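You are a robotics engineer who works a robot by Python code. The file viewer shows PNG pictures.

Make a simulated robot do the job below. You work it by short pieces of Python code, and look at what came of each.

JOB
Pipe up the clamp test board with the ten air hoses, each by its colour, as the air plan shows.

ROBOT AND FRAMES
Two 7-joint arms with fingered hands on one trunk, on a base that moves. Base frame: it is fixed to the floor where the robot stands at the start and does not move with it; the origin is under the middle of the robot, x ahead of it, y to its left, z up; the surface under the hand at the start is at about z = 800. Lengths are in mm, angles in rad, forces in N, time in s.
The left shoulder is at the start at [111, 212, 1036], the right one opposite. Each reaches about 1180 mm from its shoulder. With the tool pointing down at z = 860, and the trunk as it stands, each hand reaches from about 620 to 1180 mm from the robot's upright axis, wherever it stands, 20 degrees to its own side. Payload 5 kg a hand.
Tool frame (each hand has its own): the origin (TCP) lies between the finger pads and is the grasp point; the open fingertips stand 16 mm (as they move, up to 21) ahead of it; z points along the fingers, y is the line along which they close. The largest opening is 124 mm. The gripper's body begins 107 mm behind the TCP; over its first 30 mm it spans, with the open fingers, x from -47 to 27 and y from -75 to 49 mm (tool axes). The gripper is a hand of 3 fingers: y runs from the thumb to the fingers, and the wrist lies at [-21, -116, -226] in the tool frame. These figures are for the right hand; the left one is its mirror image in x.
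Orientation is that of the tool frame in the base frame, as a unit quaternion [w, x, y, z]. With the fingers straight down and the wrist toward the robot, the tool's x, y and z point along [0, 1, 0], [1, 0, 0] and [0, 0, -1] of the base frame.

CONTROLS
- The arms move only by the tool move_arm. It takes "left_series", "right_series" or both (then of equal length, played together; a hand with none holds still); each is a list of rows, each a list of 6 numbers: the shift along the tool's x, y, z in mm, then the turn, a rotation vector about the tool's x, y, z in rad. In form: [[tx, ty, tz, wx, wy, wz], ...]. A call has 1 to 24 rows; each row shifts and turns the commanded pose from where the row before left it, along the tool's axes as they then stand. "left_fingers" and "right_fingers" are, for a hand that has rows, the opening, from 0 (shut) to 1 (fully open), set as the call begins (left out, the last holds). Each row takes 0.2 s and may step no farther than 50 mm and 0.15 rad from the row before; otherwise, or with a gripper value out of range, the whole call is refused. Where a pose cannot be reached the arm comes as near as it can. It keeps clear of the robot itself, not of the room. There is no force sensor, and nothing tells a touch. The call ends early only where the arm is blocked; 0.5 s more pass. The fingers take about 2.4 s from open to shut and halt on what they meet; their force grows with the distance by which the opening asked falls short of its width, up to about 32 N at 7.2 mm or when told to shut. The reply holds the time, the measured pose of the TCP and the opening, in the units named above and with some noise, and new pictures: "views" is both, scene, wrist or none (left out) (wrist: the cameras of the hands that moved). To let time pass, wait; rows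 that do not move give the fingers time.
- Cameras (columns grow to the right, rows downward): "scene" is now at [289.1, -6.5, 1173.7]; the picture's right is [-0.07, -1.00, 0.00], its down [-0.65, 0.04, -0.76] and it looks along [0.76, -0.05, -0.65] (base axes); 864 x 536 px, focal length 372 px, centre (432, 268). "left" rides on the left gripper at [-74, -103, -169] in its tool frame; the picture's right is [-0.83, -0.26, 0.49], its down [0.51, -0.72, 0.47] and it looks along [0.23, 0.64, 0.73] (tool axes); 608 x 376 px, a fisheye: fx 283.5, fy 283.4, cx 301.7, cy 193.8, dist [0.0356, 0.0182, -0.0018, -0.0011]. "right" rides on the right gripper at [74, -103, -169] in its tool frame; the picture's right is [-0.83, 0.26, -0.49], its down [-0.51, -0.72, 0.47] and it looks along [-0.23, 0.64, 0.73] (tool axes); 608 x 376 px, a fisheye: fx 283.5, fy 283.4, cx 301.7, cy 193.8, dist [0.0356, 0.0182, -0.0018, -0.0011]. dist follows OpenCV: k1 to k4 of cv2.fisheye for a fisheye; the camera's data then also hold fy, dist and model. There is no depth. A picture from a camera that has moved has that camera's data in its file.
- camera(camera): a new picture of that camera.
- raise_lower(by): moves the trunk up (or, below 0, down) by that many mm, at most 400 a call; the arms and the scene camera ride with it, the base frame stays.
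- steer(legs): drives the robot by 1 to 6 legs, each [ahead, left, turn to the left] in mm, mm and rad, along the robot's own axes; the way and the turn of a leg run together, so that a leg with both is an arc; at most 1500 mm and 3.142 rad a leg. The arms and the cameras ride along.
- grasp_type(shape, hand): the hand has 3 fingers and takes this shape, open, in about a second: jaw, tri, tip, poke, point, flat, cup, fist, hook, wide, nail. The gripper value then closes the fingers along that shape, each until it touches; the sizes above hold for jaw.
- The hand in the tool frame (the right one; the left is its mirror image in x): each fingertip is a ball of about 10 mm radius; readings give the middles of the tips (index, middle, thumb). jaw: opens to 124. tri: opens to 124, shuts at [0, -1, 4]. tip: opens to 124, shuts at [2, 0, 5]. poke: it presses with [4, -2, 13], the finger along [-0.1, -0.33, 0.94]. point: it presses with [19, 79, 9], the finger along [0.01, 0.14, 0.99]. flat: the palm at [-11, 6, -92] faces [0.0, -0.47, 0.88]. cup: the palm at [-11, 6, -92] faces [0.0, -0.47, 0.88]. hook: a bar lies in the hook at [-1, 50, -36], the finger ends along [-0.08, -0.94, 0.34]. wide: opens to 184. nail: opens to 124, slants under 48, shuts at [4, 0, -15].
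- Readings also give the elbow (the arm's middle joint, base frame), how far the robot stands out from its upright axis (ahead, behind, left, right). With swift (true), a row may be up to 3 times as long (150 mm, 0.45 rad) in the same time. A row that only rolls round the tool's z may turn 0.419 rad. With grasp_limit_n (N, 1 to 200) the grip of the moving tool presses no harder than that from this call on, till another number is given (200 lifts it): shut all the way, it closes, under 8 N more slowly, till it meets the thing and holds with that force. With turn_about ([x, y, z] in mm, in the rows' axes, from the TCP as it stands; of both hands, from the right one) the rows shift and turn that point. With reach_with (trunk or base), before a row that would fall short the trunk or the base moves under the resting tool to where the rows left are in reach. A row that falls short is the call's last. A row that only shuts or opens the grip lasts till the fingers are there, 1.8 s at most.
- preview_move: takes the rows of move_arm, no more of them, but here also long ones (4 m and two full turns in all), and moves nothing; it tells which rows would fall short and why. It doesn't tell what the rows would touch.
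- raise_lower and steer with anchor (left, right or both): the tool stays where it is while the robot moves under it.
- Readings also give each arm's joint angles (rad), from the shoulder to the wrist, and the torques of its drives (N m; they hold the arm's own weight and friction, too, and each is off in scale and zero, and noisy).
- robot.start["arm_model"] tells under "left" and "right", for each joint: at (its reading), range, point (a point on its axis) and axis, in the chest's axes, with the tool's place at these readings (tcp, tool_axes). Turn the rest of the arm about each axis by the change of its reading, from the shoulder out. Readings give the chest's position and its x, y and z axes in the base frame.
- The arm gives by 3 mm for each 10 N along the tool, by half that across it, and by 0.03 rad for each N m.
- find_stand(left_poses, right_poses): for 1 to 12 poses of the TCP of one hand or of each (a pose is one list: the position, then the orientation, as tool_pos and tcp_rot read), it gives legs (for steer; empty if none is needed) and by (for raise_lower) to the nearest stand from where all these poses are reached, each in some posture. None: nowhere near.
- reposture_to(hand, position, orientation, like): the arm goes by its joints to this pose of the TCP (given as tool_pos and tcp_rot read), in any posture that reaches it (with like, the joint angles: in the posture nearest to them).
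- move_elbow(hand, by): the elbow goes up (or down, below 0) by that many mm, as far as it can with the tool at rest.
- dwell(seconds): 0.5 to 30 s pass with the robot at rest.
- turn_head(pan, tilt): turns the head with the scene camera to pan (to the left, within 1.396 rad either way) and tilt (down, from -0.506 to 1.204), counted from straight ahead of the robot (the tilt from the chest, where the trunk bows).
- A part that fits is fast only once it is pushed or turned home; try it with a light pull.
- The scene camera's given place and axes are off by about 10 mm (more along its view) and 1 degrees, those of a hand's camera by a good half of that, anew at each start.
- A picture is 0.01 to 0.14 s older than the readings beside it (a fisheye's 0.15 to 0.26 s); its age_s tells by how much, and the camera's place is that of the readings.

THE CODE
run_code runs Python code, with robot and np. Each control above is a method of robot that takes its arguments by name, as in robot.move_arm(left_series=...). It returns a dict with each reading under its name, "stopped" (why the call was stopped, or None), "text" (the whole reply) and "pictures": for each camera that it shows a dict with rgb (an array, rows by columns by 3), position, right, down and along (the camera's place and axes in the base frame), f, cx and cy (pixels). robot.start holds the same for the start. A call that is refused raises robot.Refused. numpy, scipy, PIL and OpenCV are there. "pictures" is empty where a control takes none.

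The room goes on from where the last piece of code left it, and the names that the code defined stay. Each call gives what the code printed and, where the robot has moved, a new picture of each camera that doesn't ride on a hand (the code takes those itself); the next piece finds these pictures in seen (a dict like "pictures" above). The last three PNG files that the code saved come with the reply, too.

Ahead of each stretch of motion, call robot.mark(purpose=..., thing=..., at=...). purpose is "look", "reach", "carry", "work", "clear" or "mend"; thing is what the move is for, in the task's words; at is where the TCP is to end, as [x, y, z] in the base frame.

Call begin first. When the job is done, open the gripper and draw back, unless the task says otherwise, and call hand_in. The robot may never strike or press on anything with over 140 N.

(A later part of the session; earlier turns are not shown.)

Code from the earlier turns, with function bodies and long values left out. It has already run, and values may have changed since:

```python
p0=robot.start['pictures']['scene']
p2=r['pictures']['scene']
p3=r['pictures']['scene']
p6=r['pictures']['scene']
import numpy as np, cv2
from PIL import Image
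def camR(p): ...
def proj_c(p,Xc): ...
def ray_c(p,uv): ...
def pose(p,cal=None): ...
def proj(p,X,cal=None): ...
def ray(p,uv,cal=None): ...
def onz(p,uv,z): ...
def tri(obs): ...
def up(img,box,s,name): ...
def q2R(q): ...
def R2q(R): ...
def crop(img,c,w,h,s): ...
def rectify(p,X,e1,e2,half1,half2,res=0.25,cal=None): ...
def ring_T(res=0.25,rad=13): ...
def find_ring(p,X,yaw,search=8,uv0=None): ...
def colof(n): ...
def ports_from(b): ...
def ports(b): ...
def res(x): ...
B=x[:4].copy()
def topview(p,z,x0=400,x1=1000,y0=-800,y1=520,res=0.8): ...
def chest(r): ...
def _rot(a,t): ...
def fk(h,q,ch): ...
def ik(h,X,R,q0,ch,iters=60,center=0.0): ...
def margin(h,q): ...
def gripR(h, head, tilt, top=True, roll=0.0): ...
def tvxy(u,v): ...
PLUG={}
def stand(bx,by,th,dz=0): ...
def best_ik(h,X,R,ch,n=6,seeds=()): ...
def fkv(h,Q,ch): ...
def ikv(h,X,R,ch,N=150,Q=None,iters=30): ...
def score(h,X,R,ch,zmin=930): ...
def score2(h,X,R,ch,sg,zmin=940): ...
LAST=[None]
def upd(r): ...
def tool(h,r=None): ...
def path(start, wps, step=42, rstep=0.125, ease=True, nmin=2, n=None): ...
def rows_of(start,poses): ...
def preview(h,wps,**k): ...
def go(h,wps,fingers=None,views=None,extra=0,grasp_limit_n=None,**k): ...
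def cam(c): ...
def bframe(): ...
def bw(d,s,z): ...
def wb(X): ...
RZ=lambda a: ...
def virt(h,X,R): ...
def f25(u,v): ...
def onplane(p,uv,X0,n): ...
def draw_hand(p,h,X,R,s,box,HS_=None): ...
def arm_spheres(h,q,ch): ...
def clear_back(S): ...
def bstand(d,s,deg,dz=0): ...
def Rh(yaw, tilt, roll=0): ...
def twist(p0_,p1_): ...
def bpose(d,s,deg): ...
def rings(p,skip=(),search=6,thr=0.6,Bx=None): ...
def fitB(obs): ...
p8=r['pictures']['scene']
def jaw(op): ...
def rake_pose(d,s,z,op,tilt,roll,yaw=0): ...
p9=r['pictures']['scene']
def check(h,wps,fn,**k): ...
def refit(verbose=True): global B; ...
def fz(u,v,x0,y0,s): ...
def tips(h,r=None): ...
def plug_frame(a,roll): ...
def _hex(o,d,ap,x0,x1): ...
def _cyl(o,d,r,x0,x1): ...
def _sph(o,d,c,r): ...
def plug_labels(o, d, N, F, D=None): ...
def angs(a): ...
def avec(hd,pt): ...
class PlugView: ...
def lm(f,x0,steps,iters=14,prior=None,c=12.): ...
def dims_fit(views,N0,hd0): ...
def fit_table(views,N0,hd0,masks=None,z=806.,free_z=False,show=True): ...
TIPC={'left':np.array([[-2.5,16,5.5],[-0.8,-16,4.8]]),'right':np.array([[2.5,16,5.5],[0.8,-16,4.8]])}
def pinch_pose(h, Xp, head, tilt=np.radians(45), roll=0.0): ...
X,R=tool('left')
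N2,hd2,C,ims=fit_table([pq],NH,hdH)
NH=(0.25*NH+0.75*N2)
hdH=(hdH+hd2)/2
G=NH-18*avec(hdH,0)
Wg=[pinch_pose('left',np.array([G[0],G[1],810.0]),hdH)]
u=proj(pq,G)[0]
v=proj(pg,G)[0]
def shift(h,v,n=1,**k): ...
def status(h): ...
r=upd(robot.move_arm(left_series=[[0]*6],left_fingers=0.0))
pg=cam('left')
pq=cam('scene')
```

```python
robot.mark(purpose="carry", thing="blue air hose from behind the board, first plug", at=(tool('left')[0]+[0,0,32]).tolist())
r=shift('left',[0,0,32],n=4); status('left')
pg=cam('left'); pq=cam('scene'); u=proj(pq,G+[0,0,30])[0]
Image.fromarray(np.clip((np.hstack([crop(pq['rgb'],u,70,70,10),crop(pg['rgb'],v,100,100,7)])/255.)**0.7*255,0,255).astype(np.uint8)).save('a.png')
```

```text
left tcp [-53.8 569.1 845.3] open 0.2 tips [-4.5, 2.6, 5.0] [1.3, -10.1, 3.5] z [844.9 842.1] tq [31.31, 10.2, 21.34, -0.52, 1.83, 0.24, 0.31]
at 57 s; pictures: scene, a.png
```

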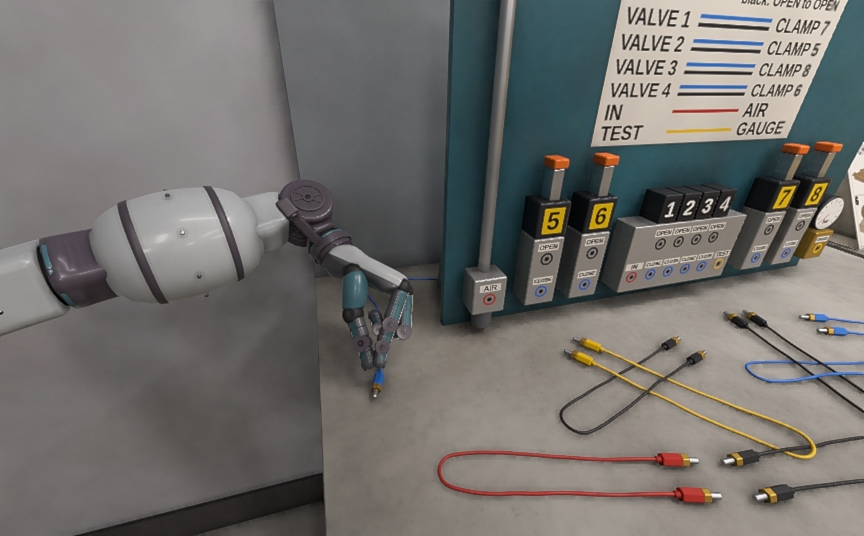

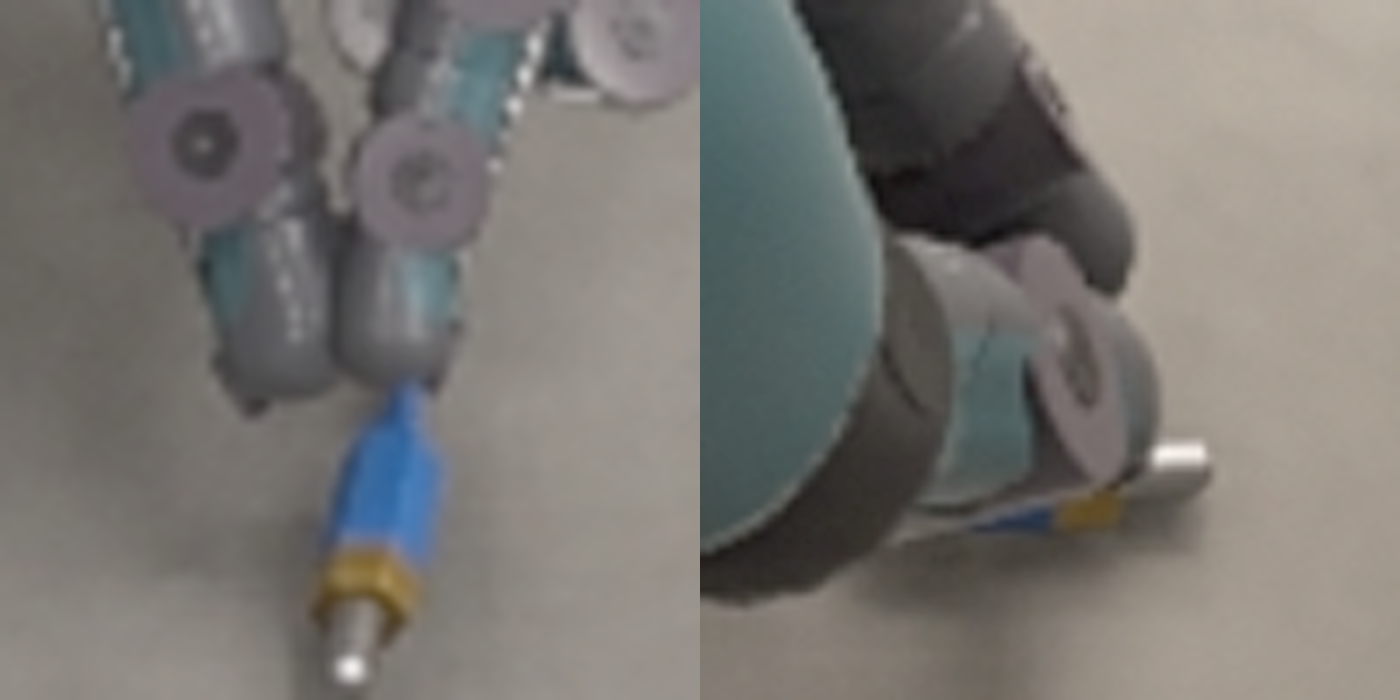

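```python
robot.mark(purpose="mend", thing="blue air hose from behind the board, first plug", at=(G+[0,0,25]).tolist())
r=upd(robot.grasp_type(shape='nail',hand='left')); status('left')
Xn,Rn=pinch_pose('left',np.array([G[0],G[1],845]),hdH,tilt=np.radians(25))
r=go('left',[(Xn,Rn)],fingers=0.19,n=9); status('left'); print(r['left_fingertips'])
pg=cam('left'); pq=cam('scene'); u=proj(pq,G+[0,0,45])[0]
Image.fromarray(np.clip((np.hstack([crop(pq['rgb'],u,90,90,8),crop(pg['rgb'],v,120,120,6)])/255.)**0.7*255,0,255).astype(np.uint8)).save('a.png')
```

```text
left tcp [-53.8 569.  845.5] open 115.3 tips [-0.1, 69.0, 4.3] [-1.2, -69.1, 2.7] z [840.9 846. ] tq [31.62, 10.56, 21.19, -0.48, 1.76, 0.34, 0.34]
left at [740.5 478.4 848.2] err [-0.6  1.9 -0.8] rot err 0.006 open 25.9 q [ 1.93  1.27 -1.18  1.88  2.15 -1.26 -0.37] elbow [653.5, 975.6, 994.0]
left tcp [-54.1 571.7 848.2] open 25.9 tips [-5.5, 20.0, -14.7] [-2.7, -24.0, -17.1] z [863.9 864.8] tq [28.24, 9.52, 20.91, -1.27, 1.42, 0.71, 0.36]
[[-5.5, 20.0, -14.7], [13.5, -5.0, -58.8], [-2.7, -24.0, -17.1]]
at 61 s; pictures: scene, a.png
```

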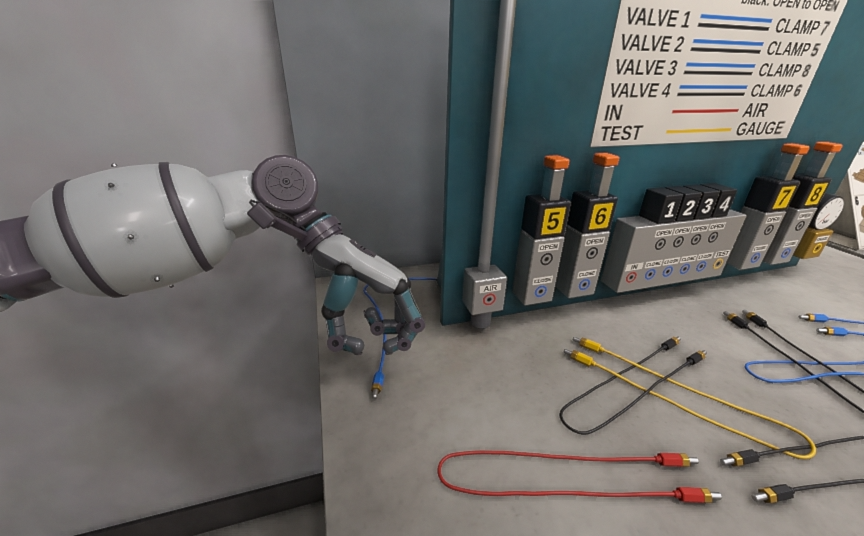

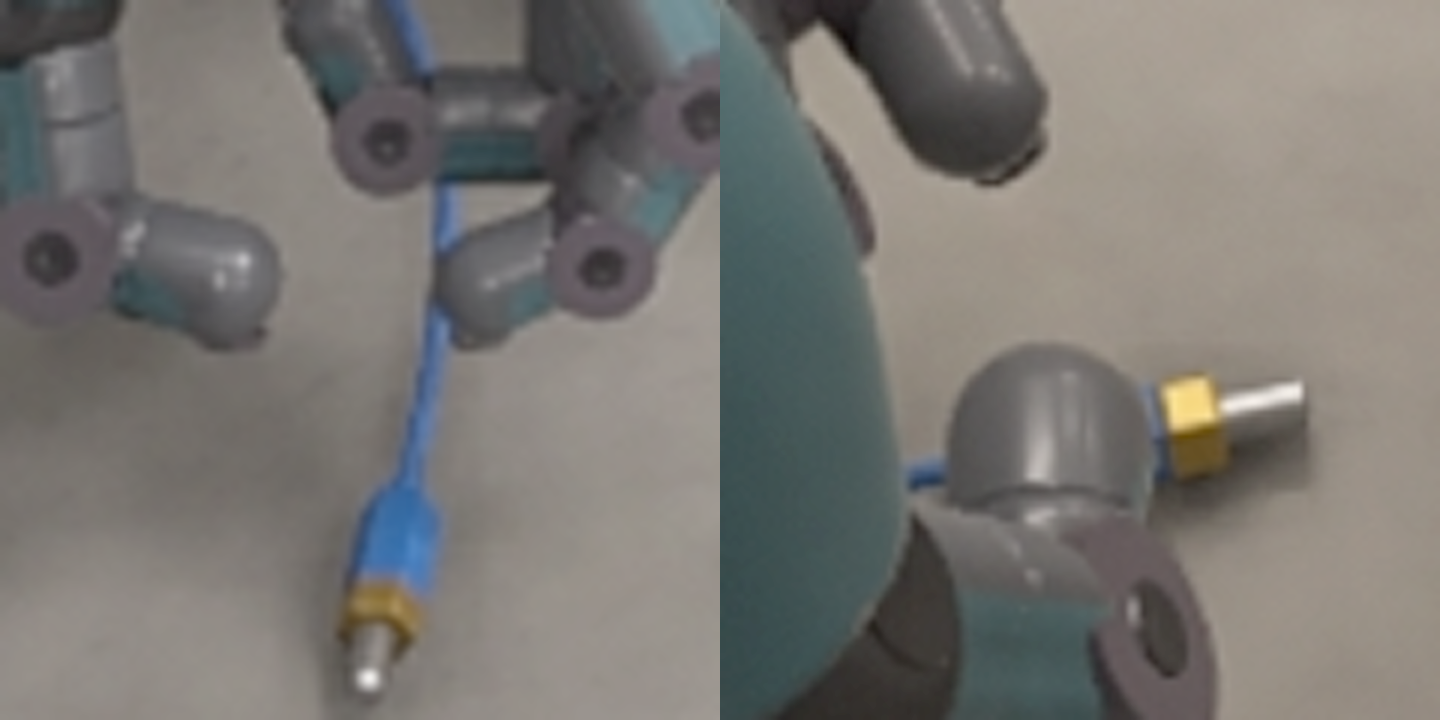

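```python
TIPC['left']=np.array([[-2.6,15,5.5],[-0.2,-16,4.2]])
Wg=[pinch_pose('left',np.array([G[0],G[1],814.6]),hdH,tilt=np.radians(48),roll=np.radians(-2))]
X,R=Wg[0]; print([(X+R@t)[2] for t in TIPC['left']])
robot.mark(purpose="mend", thing="blue air hose from behind the board, first plug", at=X.tolist())
r=upd(robot.grasp_type(shape='tip',hand='left'))
r=go('left',[(X+np.array([0,0,12.]),R)],fingers=0.17,n=9); status('left')
r=go('left',Wg,step=6); status('left'); print([wb(v).round(1) for v in tips('left')],wb(G))
```

```text
[np.float64(814.0569650649046), np.float64(815.1430349350956)]
left at [741.9 475.  829.4] err [-0.1 -1.   0.6] rot err 0.004 open 21.4 q [ 1.87  1.18 -1.22  1.67  2.38 -1.4  -0.3 ] elbow [669.5, 943.1, 970.0]
left tcp [-53.3 568.2 829.4] open 21.4 tips [-2.1, 19.0, 5.5] [0.3, -19.7, 3.1] z [826.1 828.3] tq [32.15, 11.89, 21.15, 0.21, 1.67, 0.28, 0.34]
left at [742.3 476.4 816.3] err [ 0.3  0.4 -0.5] rot err 0.010 open 22.1 q [ 1.85  1.18 -1.22  1.67  2.37 -1.4  -0.32] elbow [670.8, 943.4, 966.3]
left tcp [-52.6 569.5 816.3] open 22.1 tips [-1.8, 19.7, 5.0] [-0.7, -21.9, 2.5] z [812.8 816.7] tq [32.3, 12.05, 21.1, -0.03, 1.74, 0.28, 0.33]
[array([-60.9, 551.2, 812.8]), array([ -2.4, 562.6, 845.4]), array([-51. , 591.5, 816.7])] [-57.39 570.54 806.  ]
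at 65 s; pictures: scene
```

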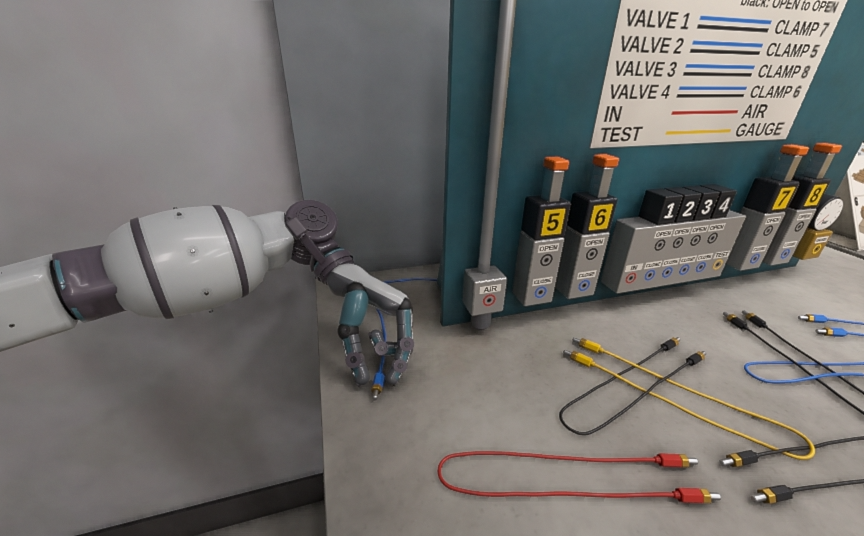

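```python
def look2(h,Xw,ks=10,kh=7,name='a.png'):
    pg=cam(h); pq=cam('scene'); u=proj(pq,Xw)[0]; v=proj(pg,Xw)[0]
    Image.fromarray(np.clip((np.hstack([crop(pq['rgb'],u,600//ks,600//ks,ks),cv2.resize(crop(pg['rgb'],v,600//kh,600//kh,kh),(600//ks*ks,600//ks*ks))])/255.)**0.7*255,0,255).astype(np.uint8)).save(name)
    return pg,pq
r=shift('left',[0,0,-0.8]); status('left')
r=upd(robot.move_arm(left_series=[[0]*6],left_fingers=0.0)); status('left')
pg,pq=look2('left',G)
```

```text
left tcp [-53.9 571.3 815.7] open 22.1 tips [-1.8, 19.7, 5.0] [-0.7, -21.9, 2.5] z [812.3 816.1] tq [31.63, 12.29, 21.24, 0.37, 1.67, 0.29, 0.36]
left tcp [-53.8 571.3 815.9] open 4.7 tips [-4.0, 8.3, 4.5] [-0.1, -13.2, 3.5] z [815.2 814.5] tq [30.83, 11.49, 20.6, -0.11, 1.4, 0.32, 0.22]
at 67 s; pictures: scene, a.png
```

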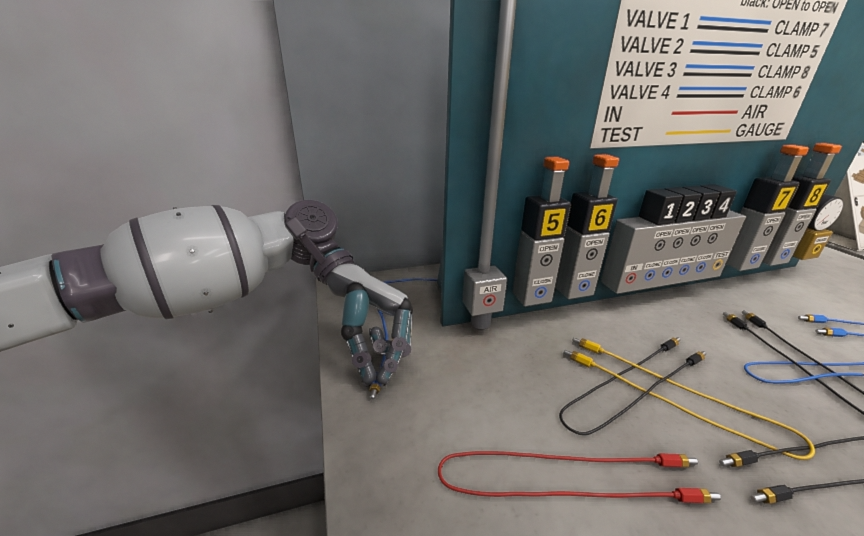

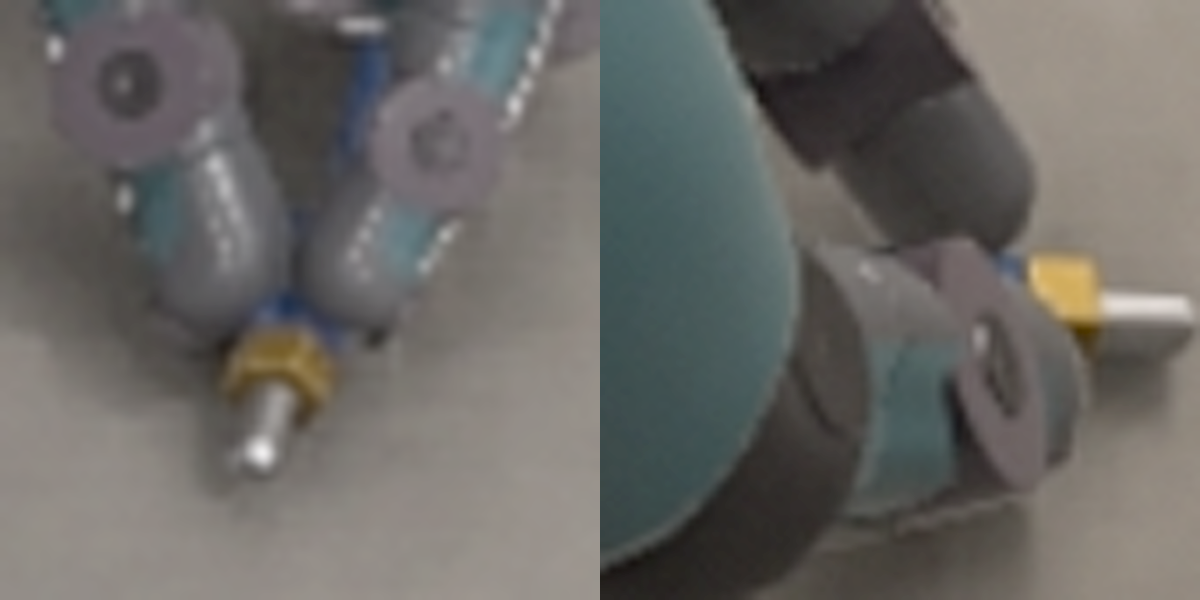

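```python
robot.mark(purpose="carry", thing="blue air hose from behind the board, first plug", at=(tool('left')[0]+[0,0,24]).tolist())
r=shift('left',[0,0,24],n=4); status('left')
pg,pq=look2('left',G+[0,0,18])
```

```text
left tcp [-53.4 568.9 839.2] open 0.1 tips [-6.1, 3.0, 2.9] [3.1, -6.9, 0.9] z [841.5 836.8] tq [32.1, 10.59, 21.41, -0.24, 1.83, 0.21, 0.36]
at 68 s; pictures: scene, a.png
```

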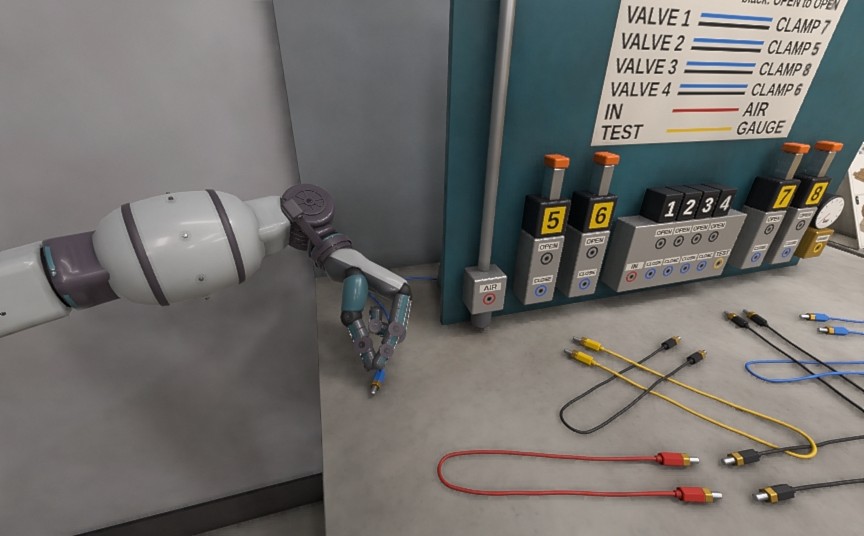

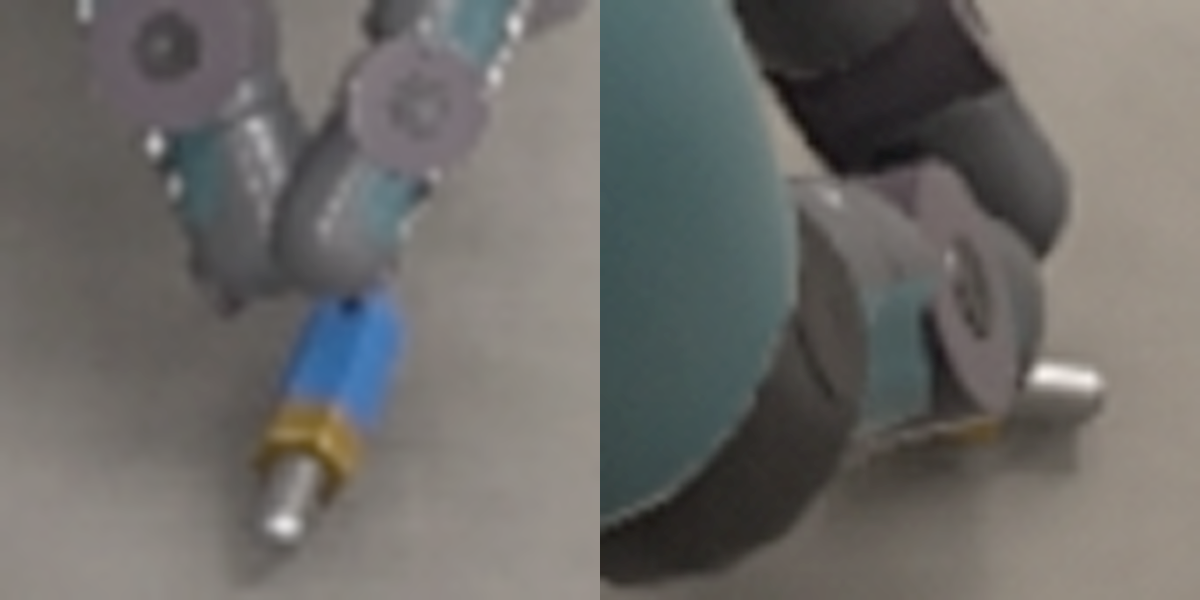

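```python
N2,hd2,C,ims=fit_table([pq],NH,hdH-0.15); print(wb(N2),np.degrees(hd2-B[3]),C); Image.fromarray(np.hstack(ims)).save('b.png')
def tipdraw(p,r,h,c,w,k):
    im=np.clip((crop(p['rgb'],c,w,w,k)/255.)**0.7*255,0,255).astype(np.uint8); x0=int(c[0]-w//2); y0=int(c[1]-w//2); o,Rc=pose(p)
    for t in tips(h,r)[[0,2]]:
        d=(t-o)/np.linalg.norm(t-o); e1=np.cross(d,[0,0,1.]); e1/=np.linalg.norm(e1); e2=np.cross(d,e1)
        for a in np.linspace(0,2*np.pi,40):
            u=proj(p,t+10*(np.cos(a)*e1+np.sin(a)*e2))[0]; cv2.circle(im,(int((u[0]-x0+.5)*k),int((u[1]-y0+.5)*k)),1,(0,255,0),-1)
    return im
c=tips('left')[[0,2]].mean(0)
Image.fromarray(np.hstack([tipdraw(pq,None,'left',proj(pq,c)[0],50,14),tipdraw(pg,None,'left',proj(pg,c)[0],100,7)])).save('a.png')
```

```text
[-69.3  575.16 806.  ] 155.7852381556843 1.815522323971086
at 68 s; pictures: b.png, a.png
```

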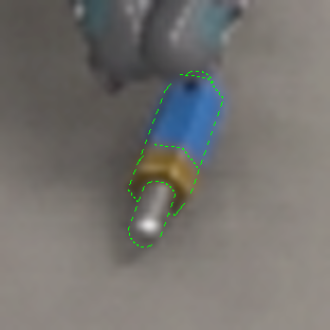

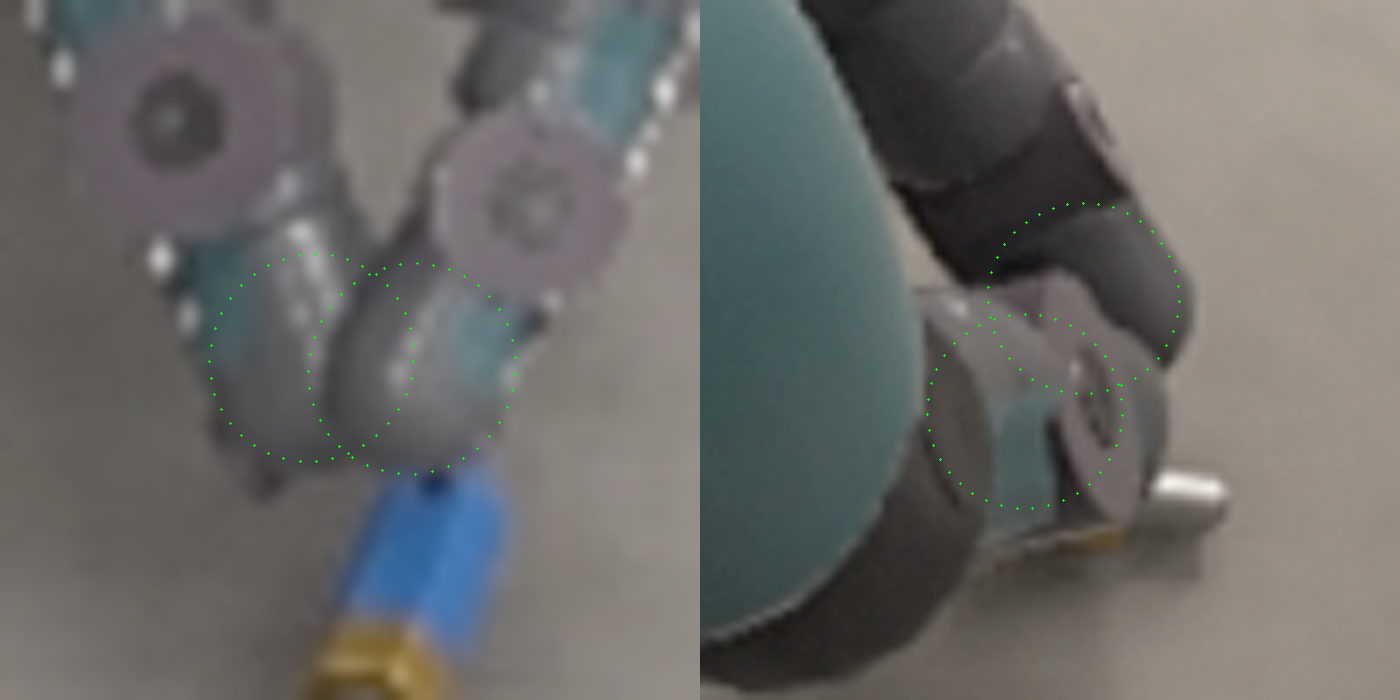

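```python
ims=[]
for k,views in (('red1',[p0,p8,p9,pq,p3]),('red2',[p0,p2,pq,p3]),('D2',[p0,p8,p9,p6]),('Y2',[p0,p8,p9,pq,p3])):
    X,hd=PLUG[k]; N,hd,C,im=fit_table(views,X+avec(hd,0)*20,hd,free_z=True); print(k,N,np.degrees(hd).round(1),round(C,2)); ims.append(np.hstack(im[:4]))
Image.fromarray(np.vstack(ims[:3])).save('a.png')
```

```text
red1 [573.57 124.41 806.3 ] -98.9 1.87
red2 [533.87 130.63 806.62] -99.1 1.93
D2 [ 646.56 -358.    806.24] -104.1 2.75
Y2 [759.18 174.3  807.66] 45.4 2.21
at 68 s; pictures: a.png
```

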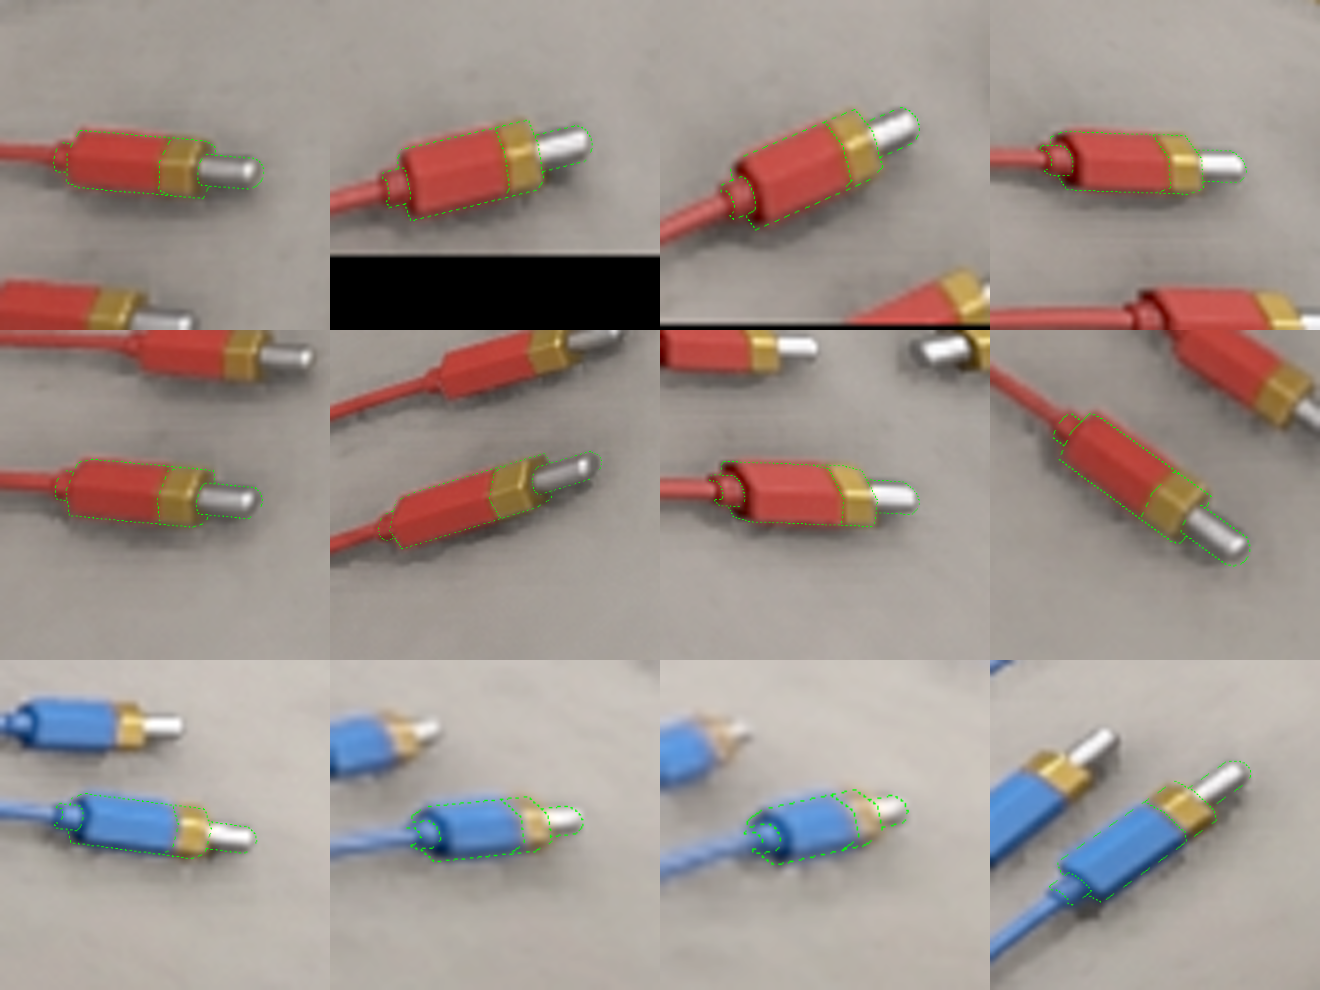

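```python
NH,hdH=N2,hd2; G=NH-18*avec(hdH,0)
TIPC['left']=np.array([[-2.8,14,5.2],[-0.3,-16,3.5]])
X,R=pinch_pose('left',np.array([G[0],G[1],812.0]),hdH,tilt=np.radians(55),roll=np.radians(-2))
robot.mark(purpose="mend", thing="blue air hose from behind the board, first plug", at=X.tolist())
r=go('left',[(X+np.array([0,0,12.]),R)],fingers=0.15,n=4); status('left')
r=go('left',[(X,R)],step=5); status('left'); print([wb(v).round(1) for v in tips('left')],wb(G))
pg,pq=look2('left',G)
```

```text
left at [745.3 473.7 826. ] err [-1.2  0.8  0.8] rot err 0.008 open 19.3 q [ 1.88  1.09 -1.25  1.55  2.45 -1.57 -0.35] elbow [692.4, 901.5, 953.2]
left tcp [-50.1 566.3 826. ] open 19.3 tips [-1.9, 18.5, 4.8] [0.3, -20.3, 3.5] z [823.6 825.1] tq [35.38, 11.07, 20.83, 0.64, 1.8, 0.0, 0.35]
left at [748.8 473.3 812.9] err [ 2.3  0.4 -0.3] rot err 0.004 open 19.2 q [ 1.87  1.07 -1.25  1.53  2.44 -1.58 -0.37] elbow [692.7, 900.2, 948.1]
left tcp [-46.7 565.4 812.9] open 19.2 tips [-3.5, 19.0, 4.6] [0.3, -20.3, 3.5] z [811.7 812.1] tq [32.91, 11.1, 19.08, -0.05, 0.85, 0.1, 0.16]
[array([-58.3, 549.3, 811.7]), array([  6.2, 550.6, 835.3]), array([-42.7, 585.5, 812.1])] [-52.89 567.78 806.  ]
at 70 s; pictures: scene, a.png
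```

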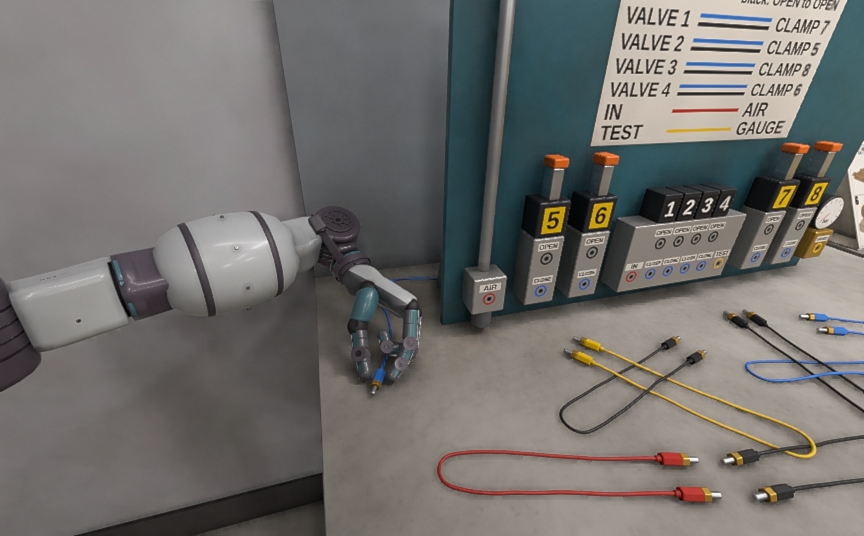

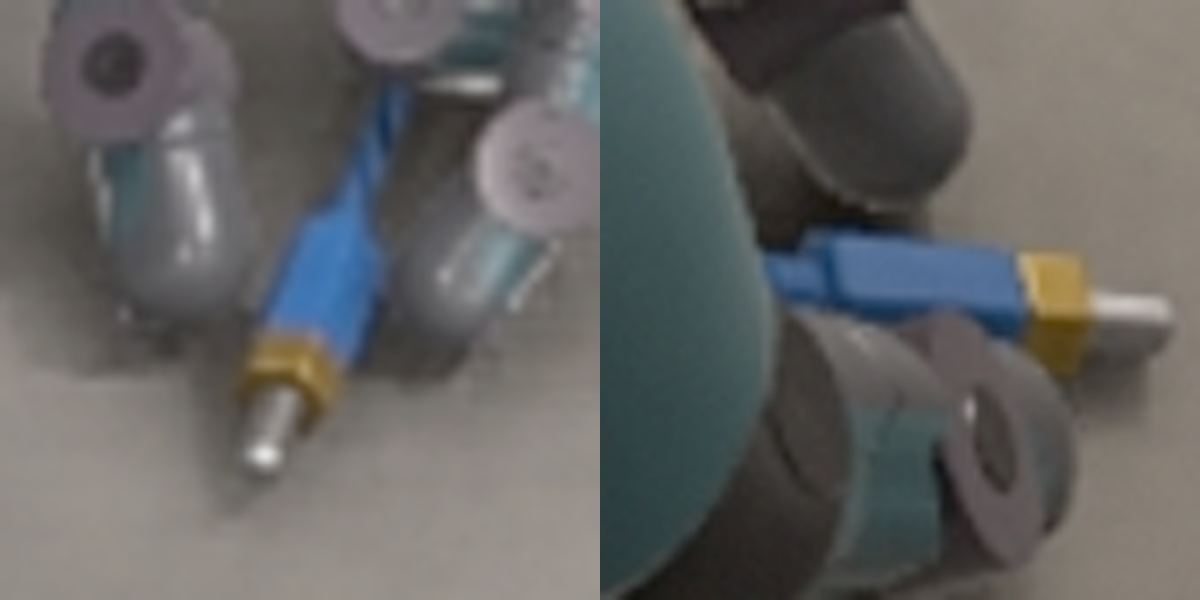

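```python
r=shift('left',1.5*avec(hdH,0)+np.array([0,0,0.4]),fingers=0.0,grasp_limit_n=8); status('left')
r=upd(robot.move_arm(left_series=[[0]*6]*3)); status('left')
pg,pq=look2('left',G)
```

```text
left tcp [-47.7 565.3 813.7] open 3.0 tips [-3.5, 13.8, 6.0] [-0.3, -14.6, 4.0] z [812.1 812.7] tq [32.96, 10.89, 18.84, 0.06, 0.94, -0.19, 0.17]
left tcp [-48.8 565.6 814.2] open 5.6 tips [-2.5, 13.0, 4.6] [-1.1, -13.0, 4.0] z [812.7 813.7] tq [33.61, 11.38, 19.5, 0.21, 1.1, 0.04, 0.16]
at 72 s; pictures: scene, a.png
```

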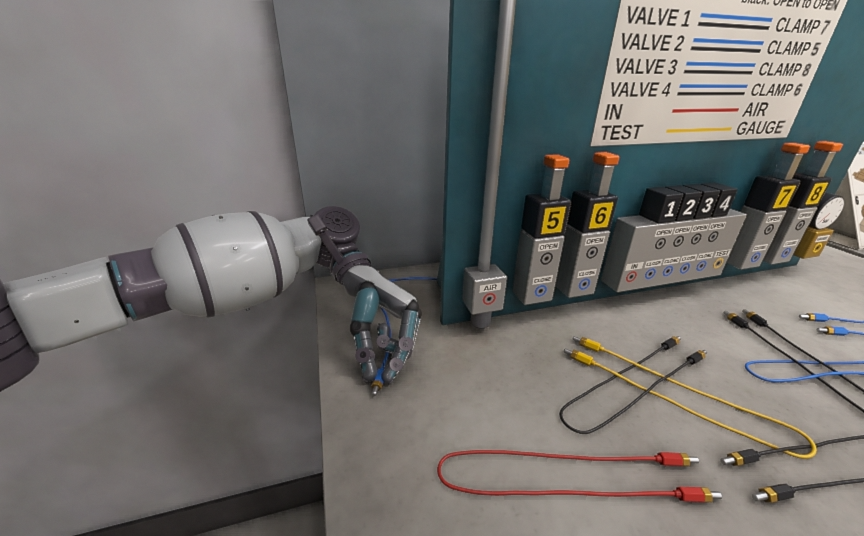

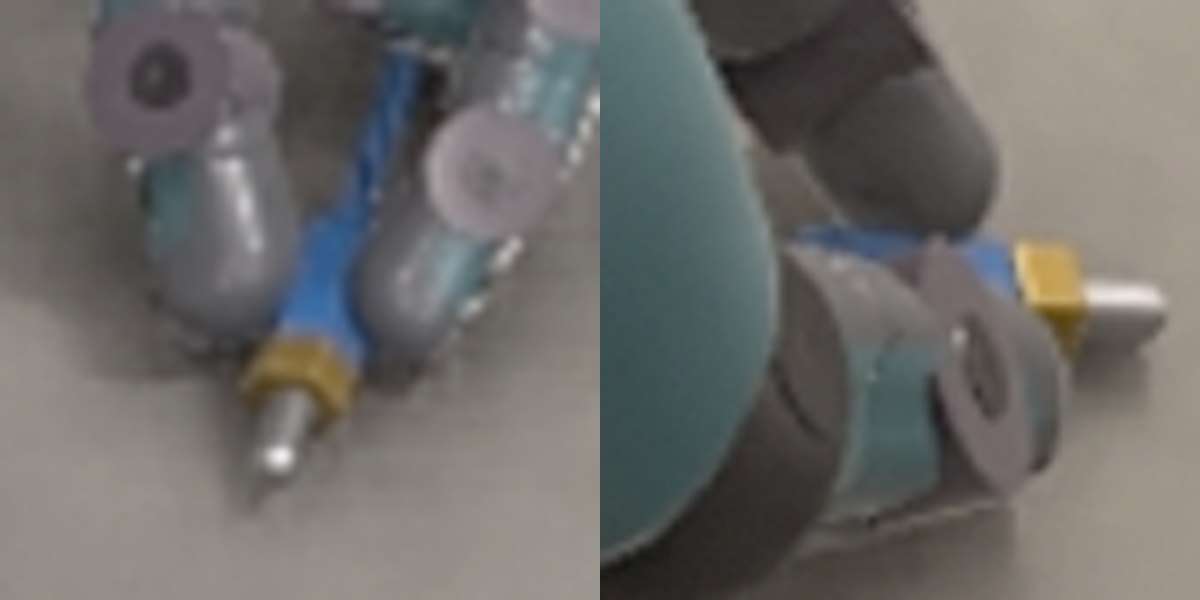

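```python
robot.mark(purpose="carry", thing="blue air hose from behind the board, first plug", at=(tool('left')[0]+[0,0,24]).tolist())
r=shift('left',[0,0,24],n=3); status('left')
pg,pq=look2('left',G+[0,0,20])
```

```text
left tcp [-49.4 565.5 836.9] open 0.1 tips [-2.8, 10.1, 4.9] [-0.3, -9.5, 3.6] z [835.6 835.8] tq [34.92, 10.43, 20.71, 0.18, 1.93, -0.03, 0.28]
at 73 s; pictures: scene, a.png
```

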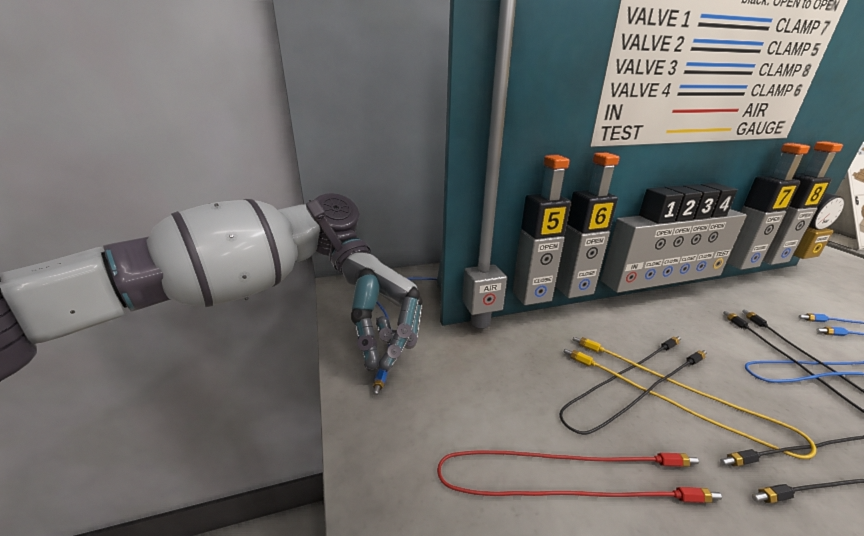

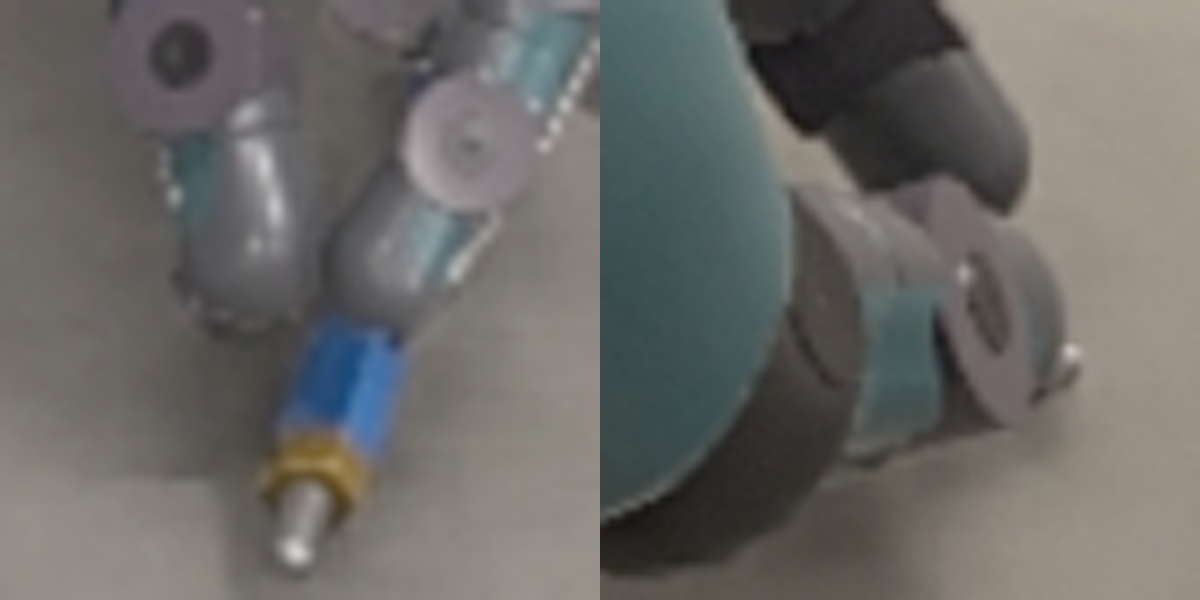

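```python
N2,hd2,C,ims=fit_table([pq],NH-4*avec(hdH,0),hdH); print(wb(N2),np.degrees(hd2-B[3]),C); Image.fromarray(np.hstack(ims)).save('b.png')
NH,hdH=N2,hd2; G=NH-18*avec(hdH,0)
TIP_TIP={k:v.copy() for k,v in TIPC.items()}
TIPC['left']=np.array([[-5.0,20,-15.0],[-3.0,-24,-16.5]])
X,R=pinch_pose('left',np.array([G[0],G[1],812.5]),hdH,tilt=np.radians(18))
robot.mark(purpose="mend", thing="blue air hose from behind the board, first plug", at=X.tolist())
r=upd(robot.grasp_type(shape='nail',hand='left'))
r=go('left',[(X+np.array([0,0,40.]),R)],fingers=0.18,n=8,grasp_limit_n=5); status('left')
r=go('left',[(X+np.array([0,0,4.]),R)],step=12); status('left'); print([wb(v).round(1) for v in tips('left')],wb(G))
pg,pq=look2('left',G,ks=8,kh=5)
```

```text
[-69.16 571.45 806.03] 157.22704976349303 1.5957501240039715
left at [744.  469.1 837.3] err [ 2.3 -0.3  1. ] rot err 0.005 open 26.6 q [ 1.94  1.24 -1.18  1.89  2.1  -1.27 -0.51] elbow [660.5, 966.0, 990.5]
left tcp [-52.1 562.  837.3] open 26.6 tips [-4.5, 21.6, -15.3] [-3.3, -25.7, -15.2] z [853.6 852.3] tq [28.88, 10.05, 21.06, -1.24, 1.39, 0.63, 0.39]
left at [741.1 470.  799.8] err [-0.6  0.6 -0.5] rot err 0.007 open 23.9 q [ 1.88  1.25 -1.19  1.89  2.08 -1.22 -0.54] elbow [656.7, 967.8, 980.7]
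left tcp [-54.9 563.3 799.8] open 23.9 tips [-4.5, 21.6, -15.3] [-3.2, -22.6, -15.7] z [816.1 815.4] tq [28.78, 11.54, 20.72, -0.52, 1.24, 0.72, 0.45]
[array([-61.5, 543. , 816.1]), array([-24.9, 559. , 849. ]), array([-45.6, 584.3, 815.4])] [-52.56 564.49 806.03]
at 78 s; pictures: scene, b.png, a.png
```

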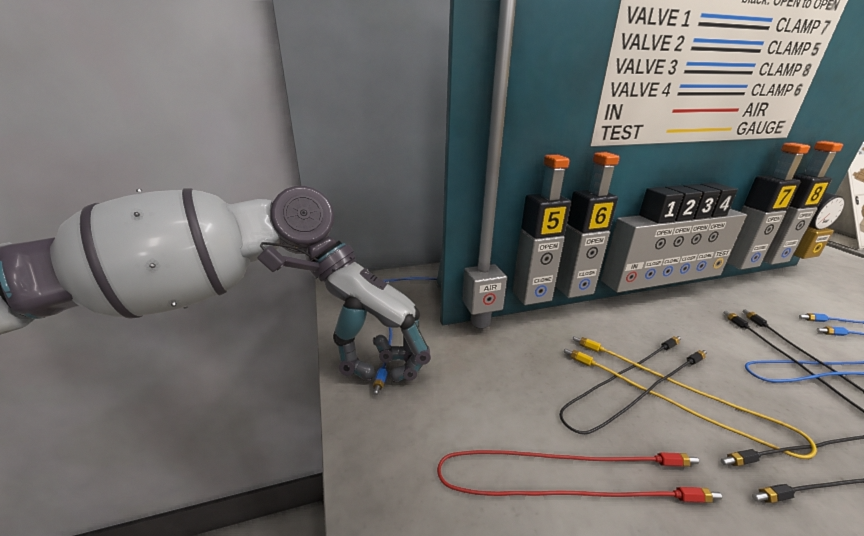

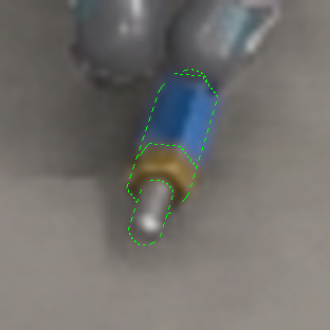

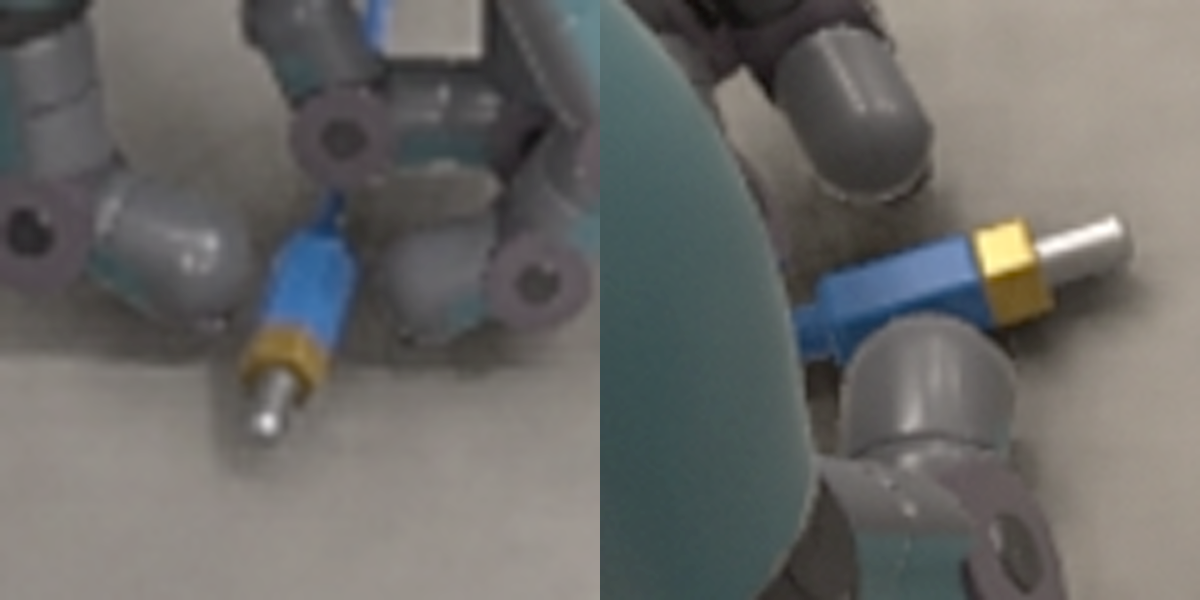

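```python
r=shift('left',[0,0,-5.5],n=2); status('left')
r=upd(robot.move_arm(left_series=[[0]*6],left_fingers=0.0,grasp_limit_n=5)); status('left')
pg,pq=look2('left',G,ks=10,kh=6)
```

```text
left tcp [-54.8 563.1 795.7] open 23.8 tips [-4.5, 21.6, -15.3] [-3.1, -21.6, -17.5] z [811.9 813. ] tq [27.2, 9.85, 19.68, -0.64, 1.05, 0.46, 0.36]
left tcp [-54.8 563.1 796.2] open 8.5 tips [-6.8, 12.9, -13.8] [-2.7, -17.1, -15.7] z [811.6 811.7] tq [27.51, 10.33, 19.37, -0.66, 0.84, 0.57, 0.33]
at 79 s; pictures: scene, a.png
```

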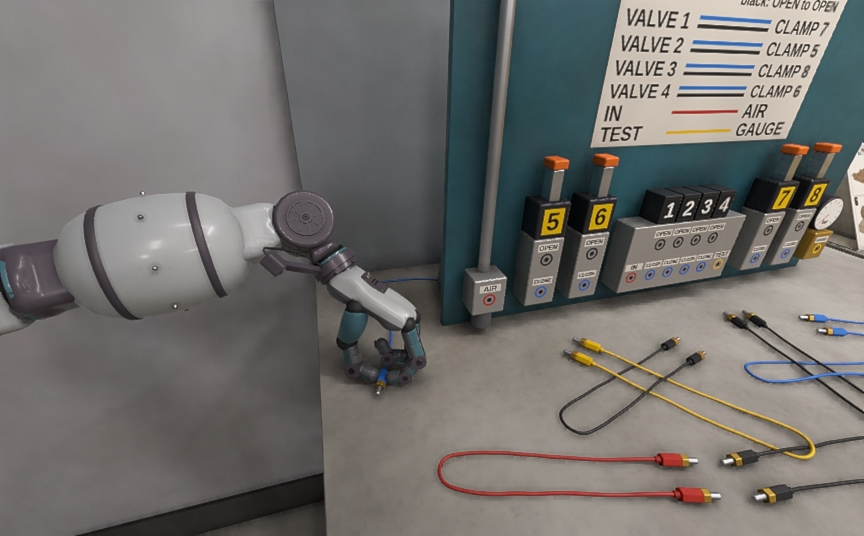

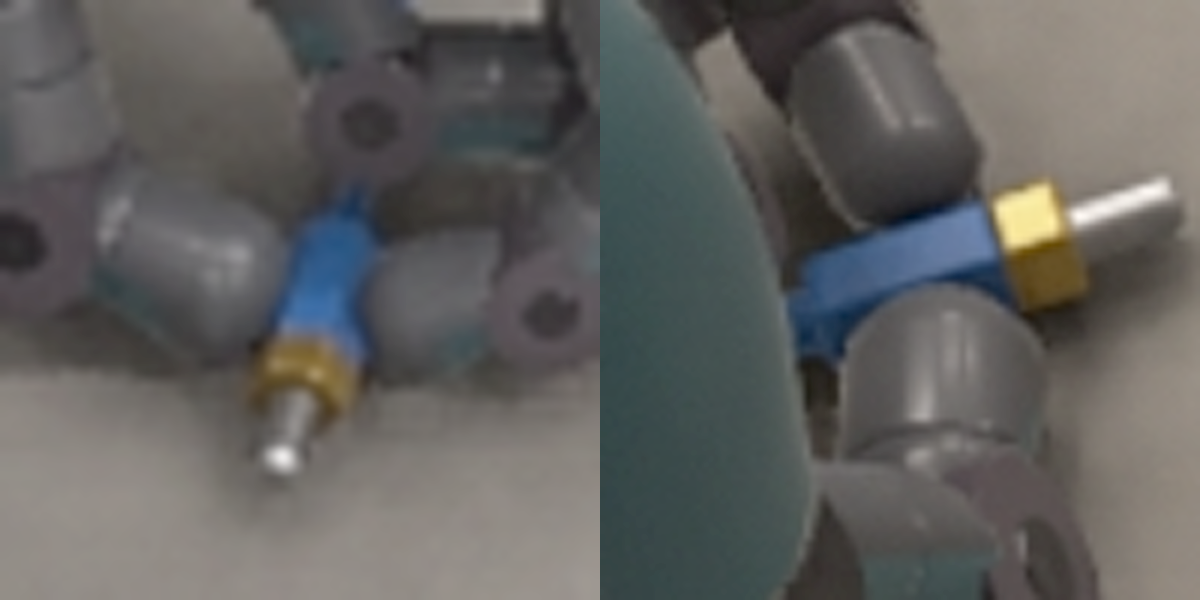

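```python
robot.mark(purpose="carry", thing="blue air hose from behind the board, first plug", at=(tool('left')[0]+[0,0,32]).tolist())
r=shift('left',[0,0,32],n=4); status('left')
pg,pq=look2('left',G+[0,0,30],ks=12,kh=7)
```

```text
left tcp [-55.5 563.8 826.7] open 5.1 tips [-6.2, 10.6, -14.3] [-2.2, -15.7, -16.1] z [842.4 842.5] tq [29.32, 9.64, 20.92, -0.88, 1.33, 0.64, 0.44]
at 81 s; pictures: scene, a.png
```

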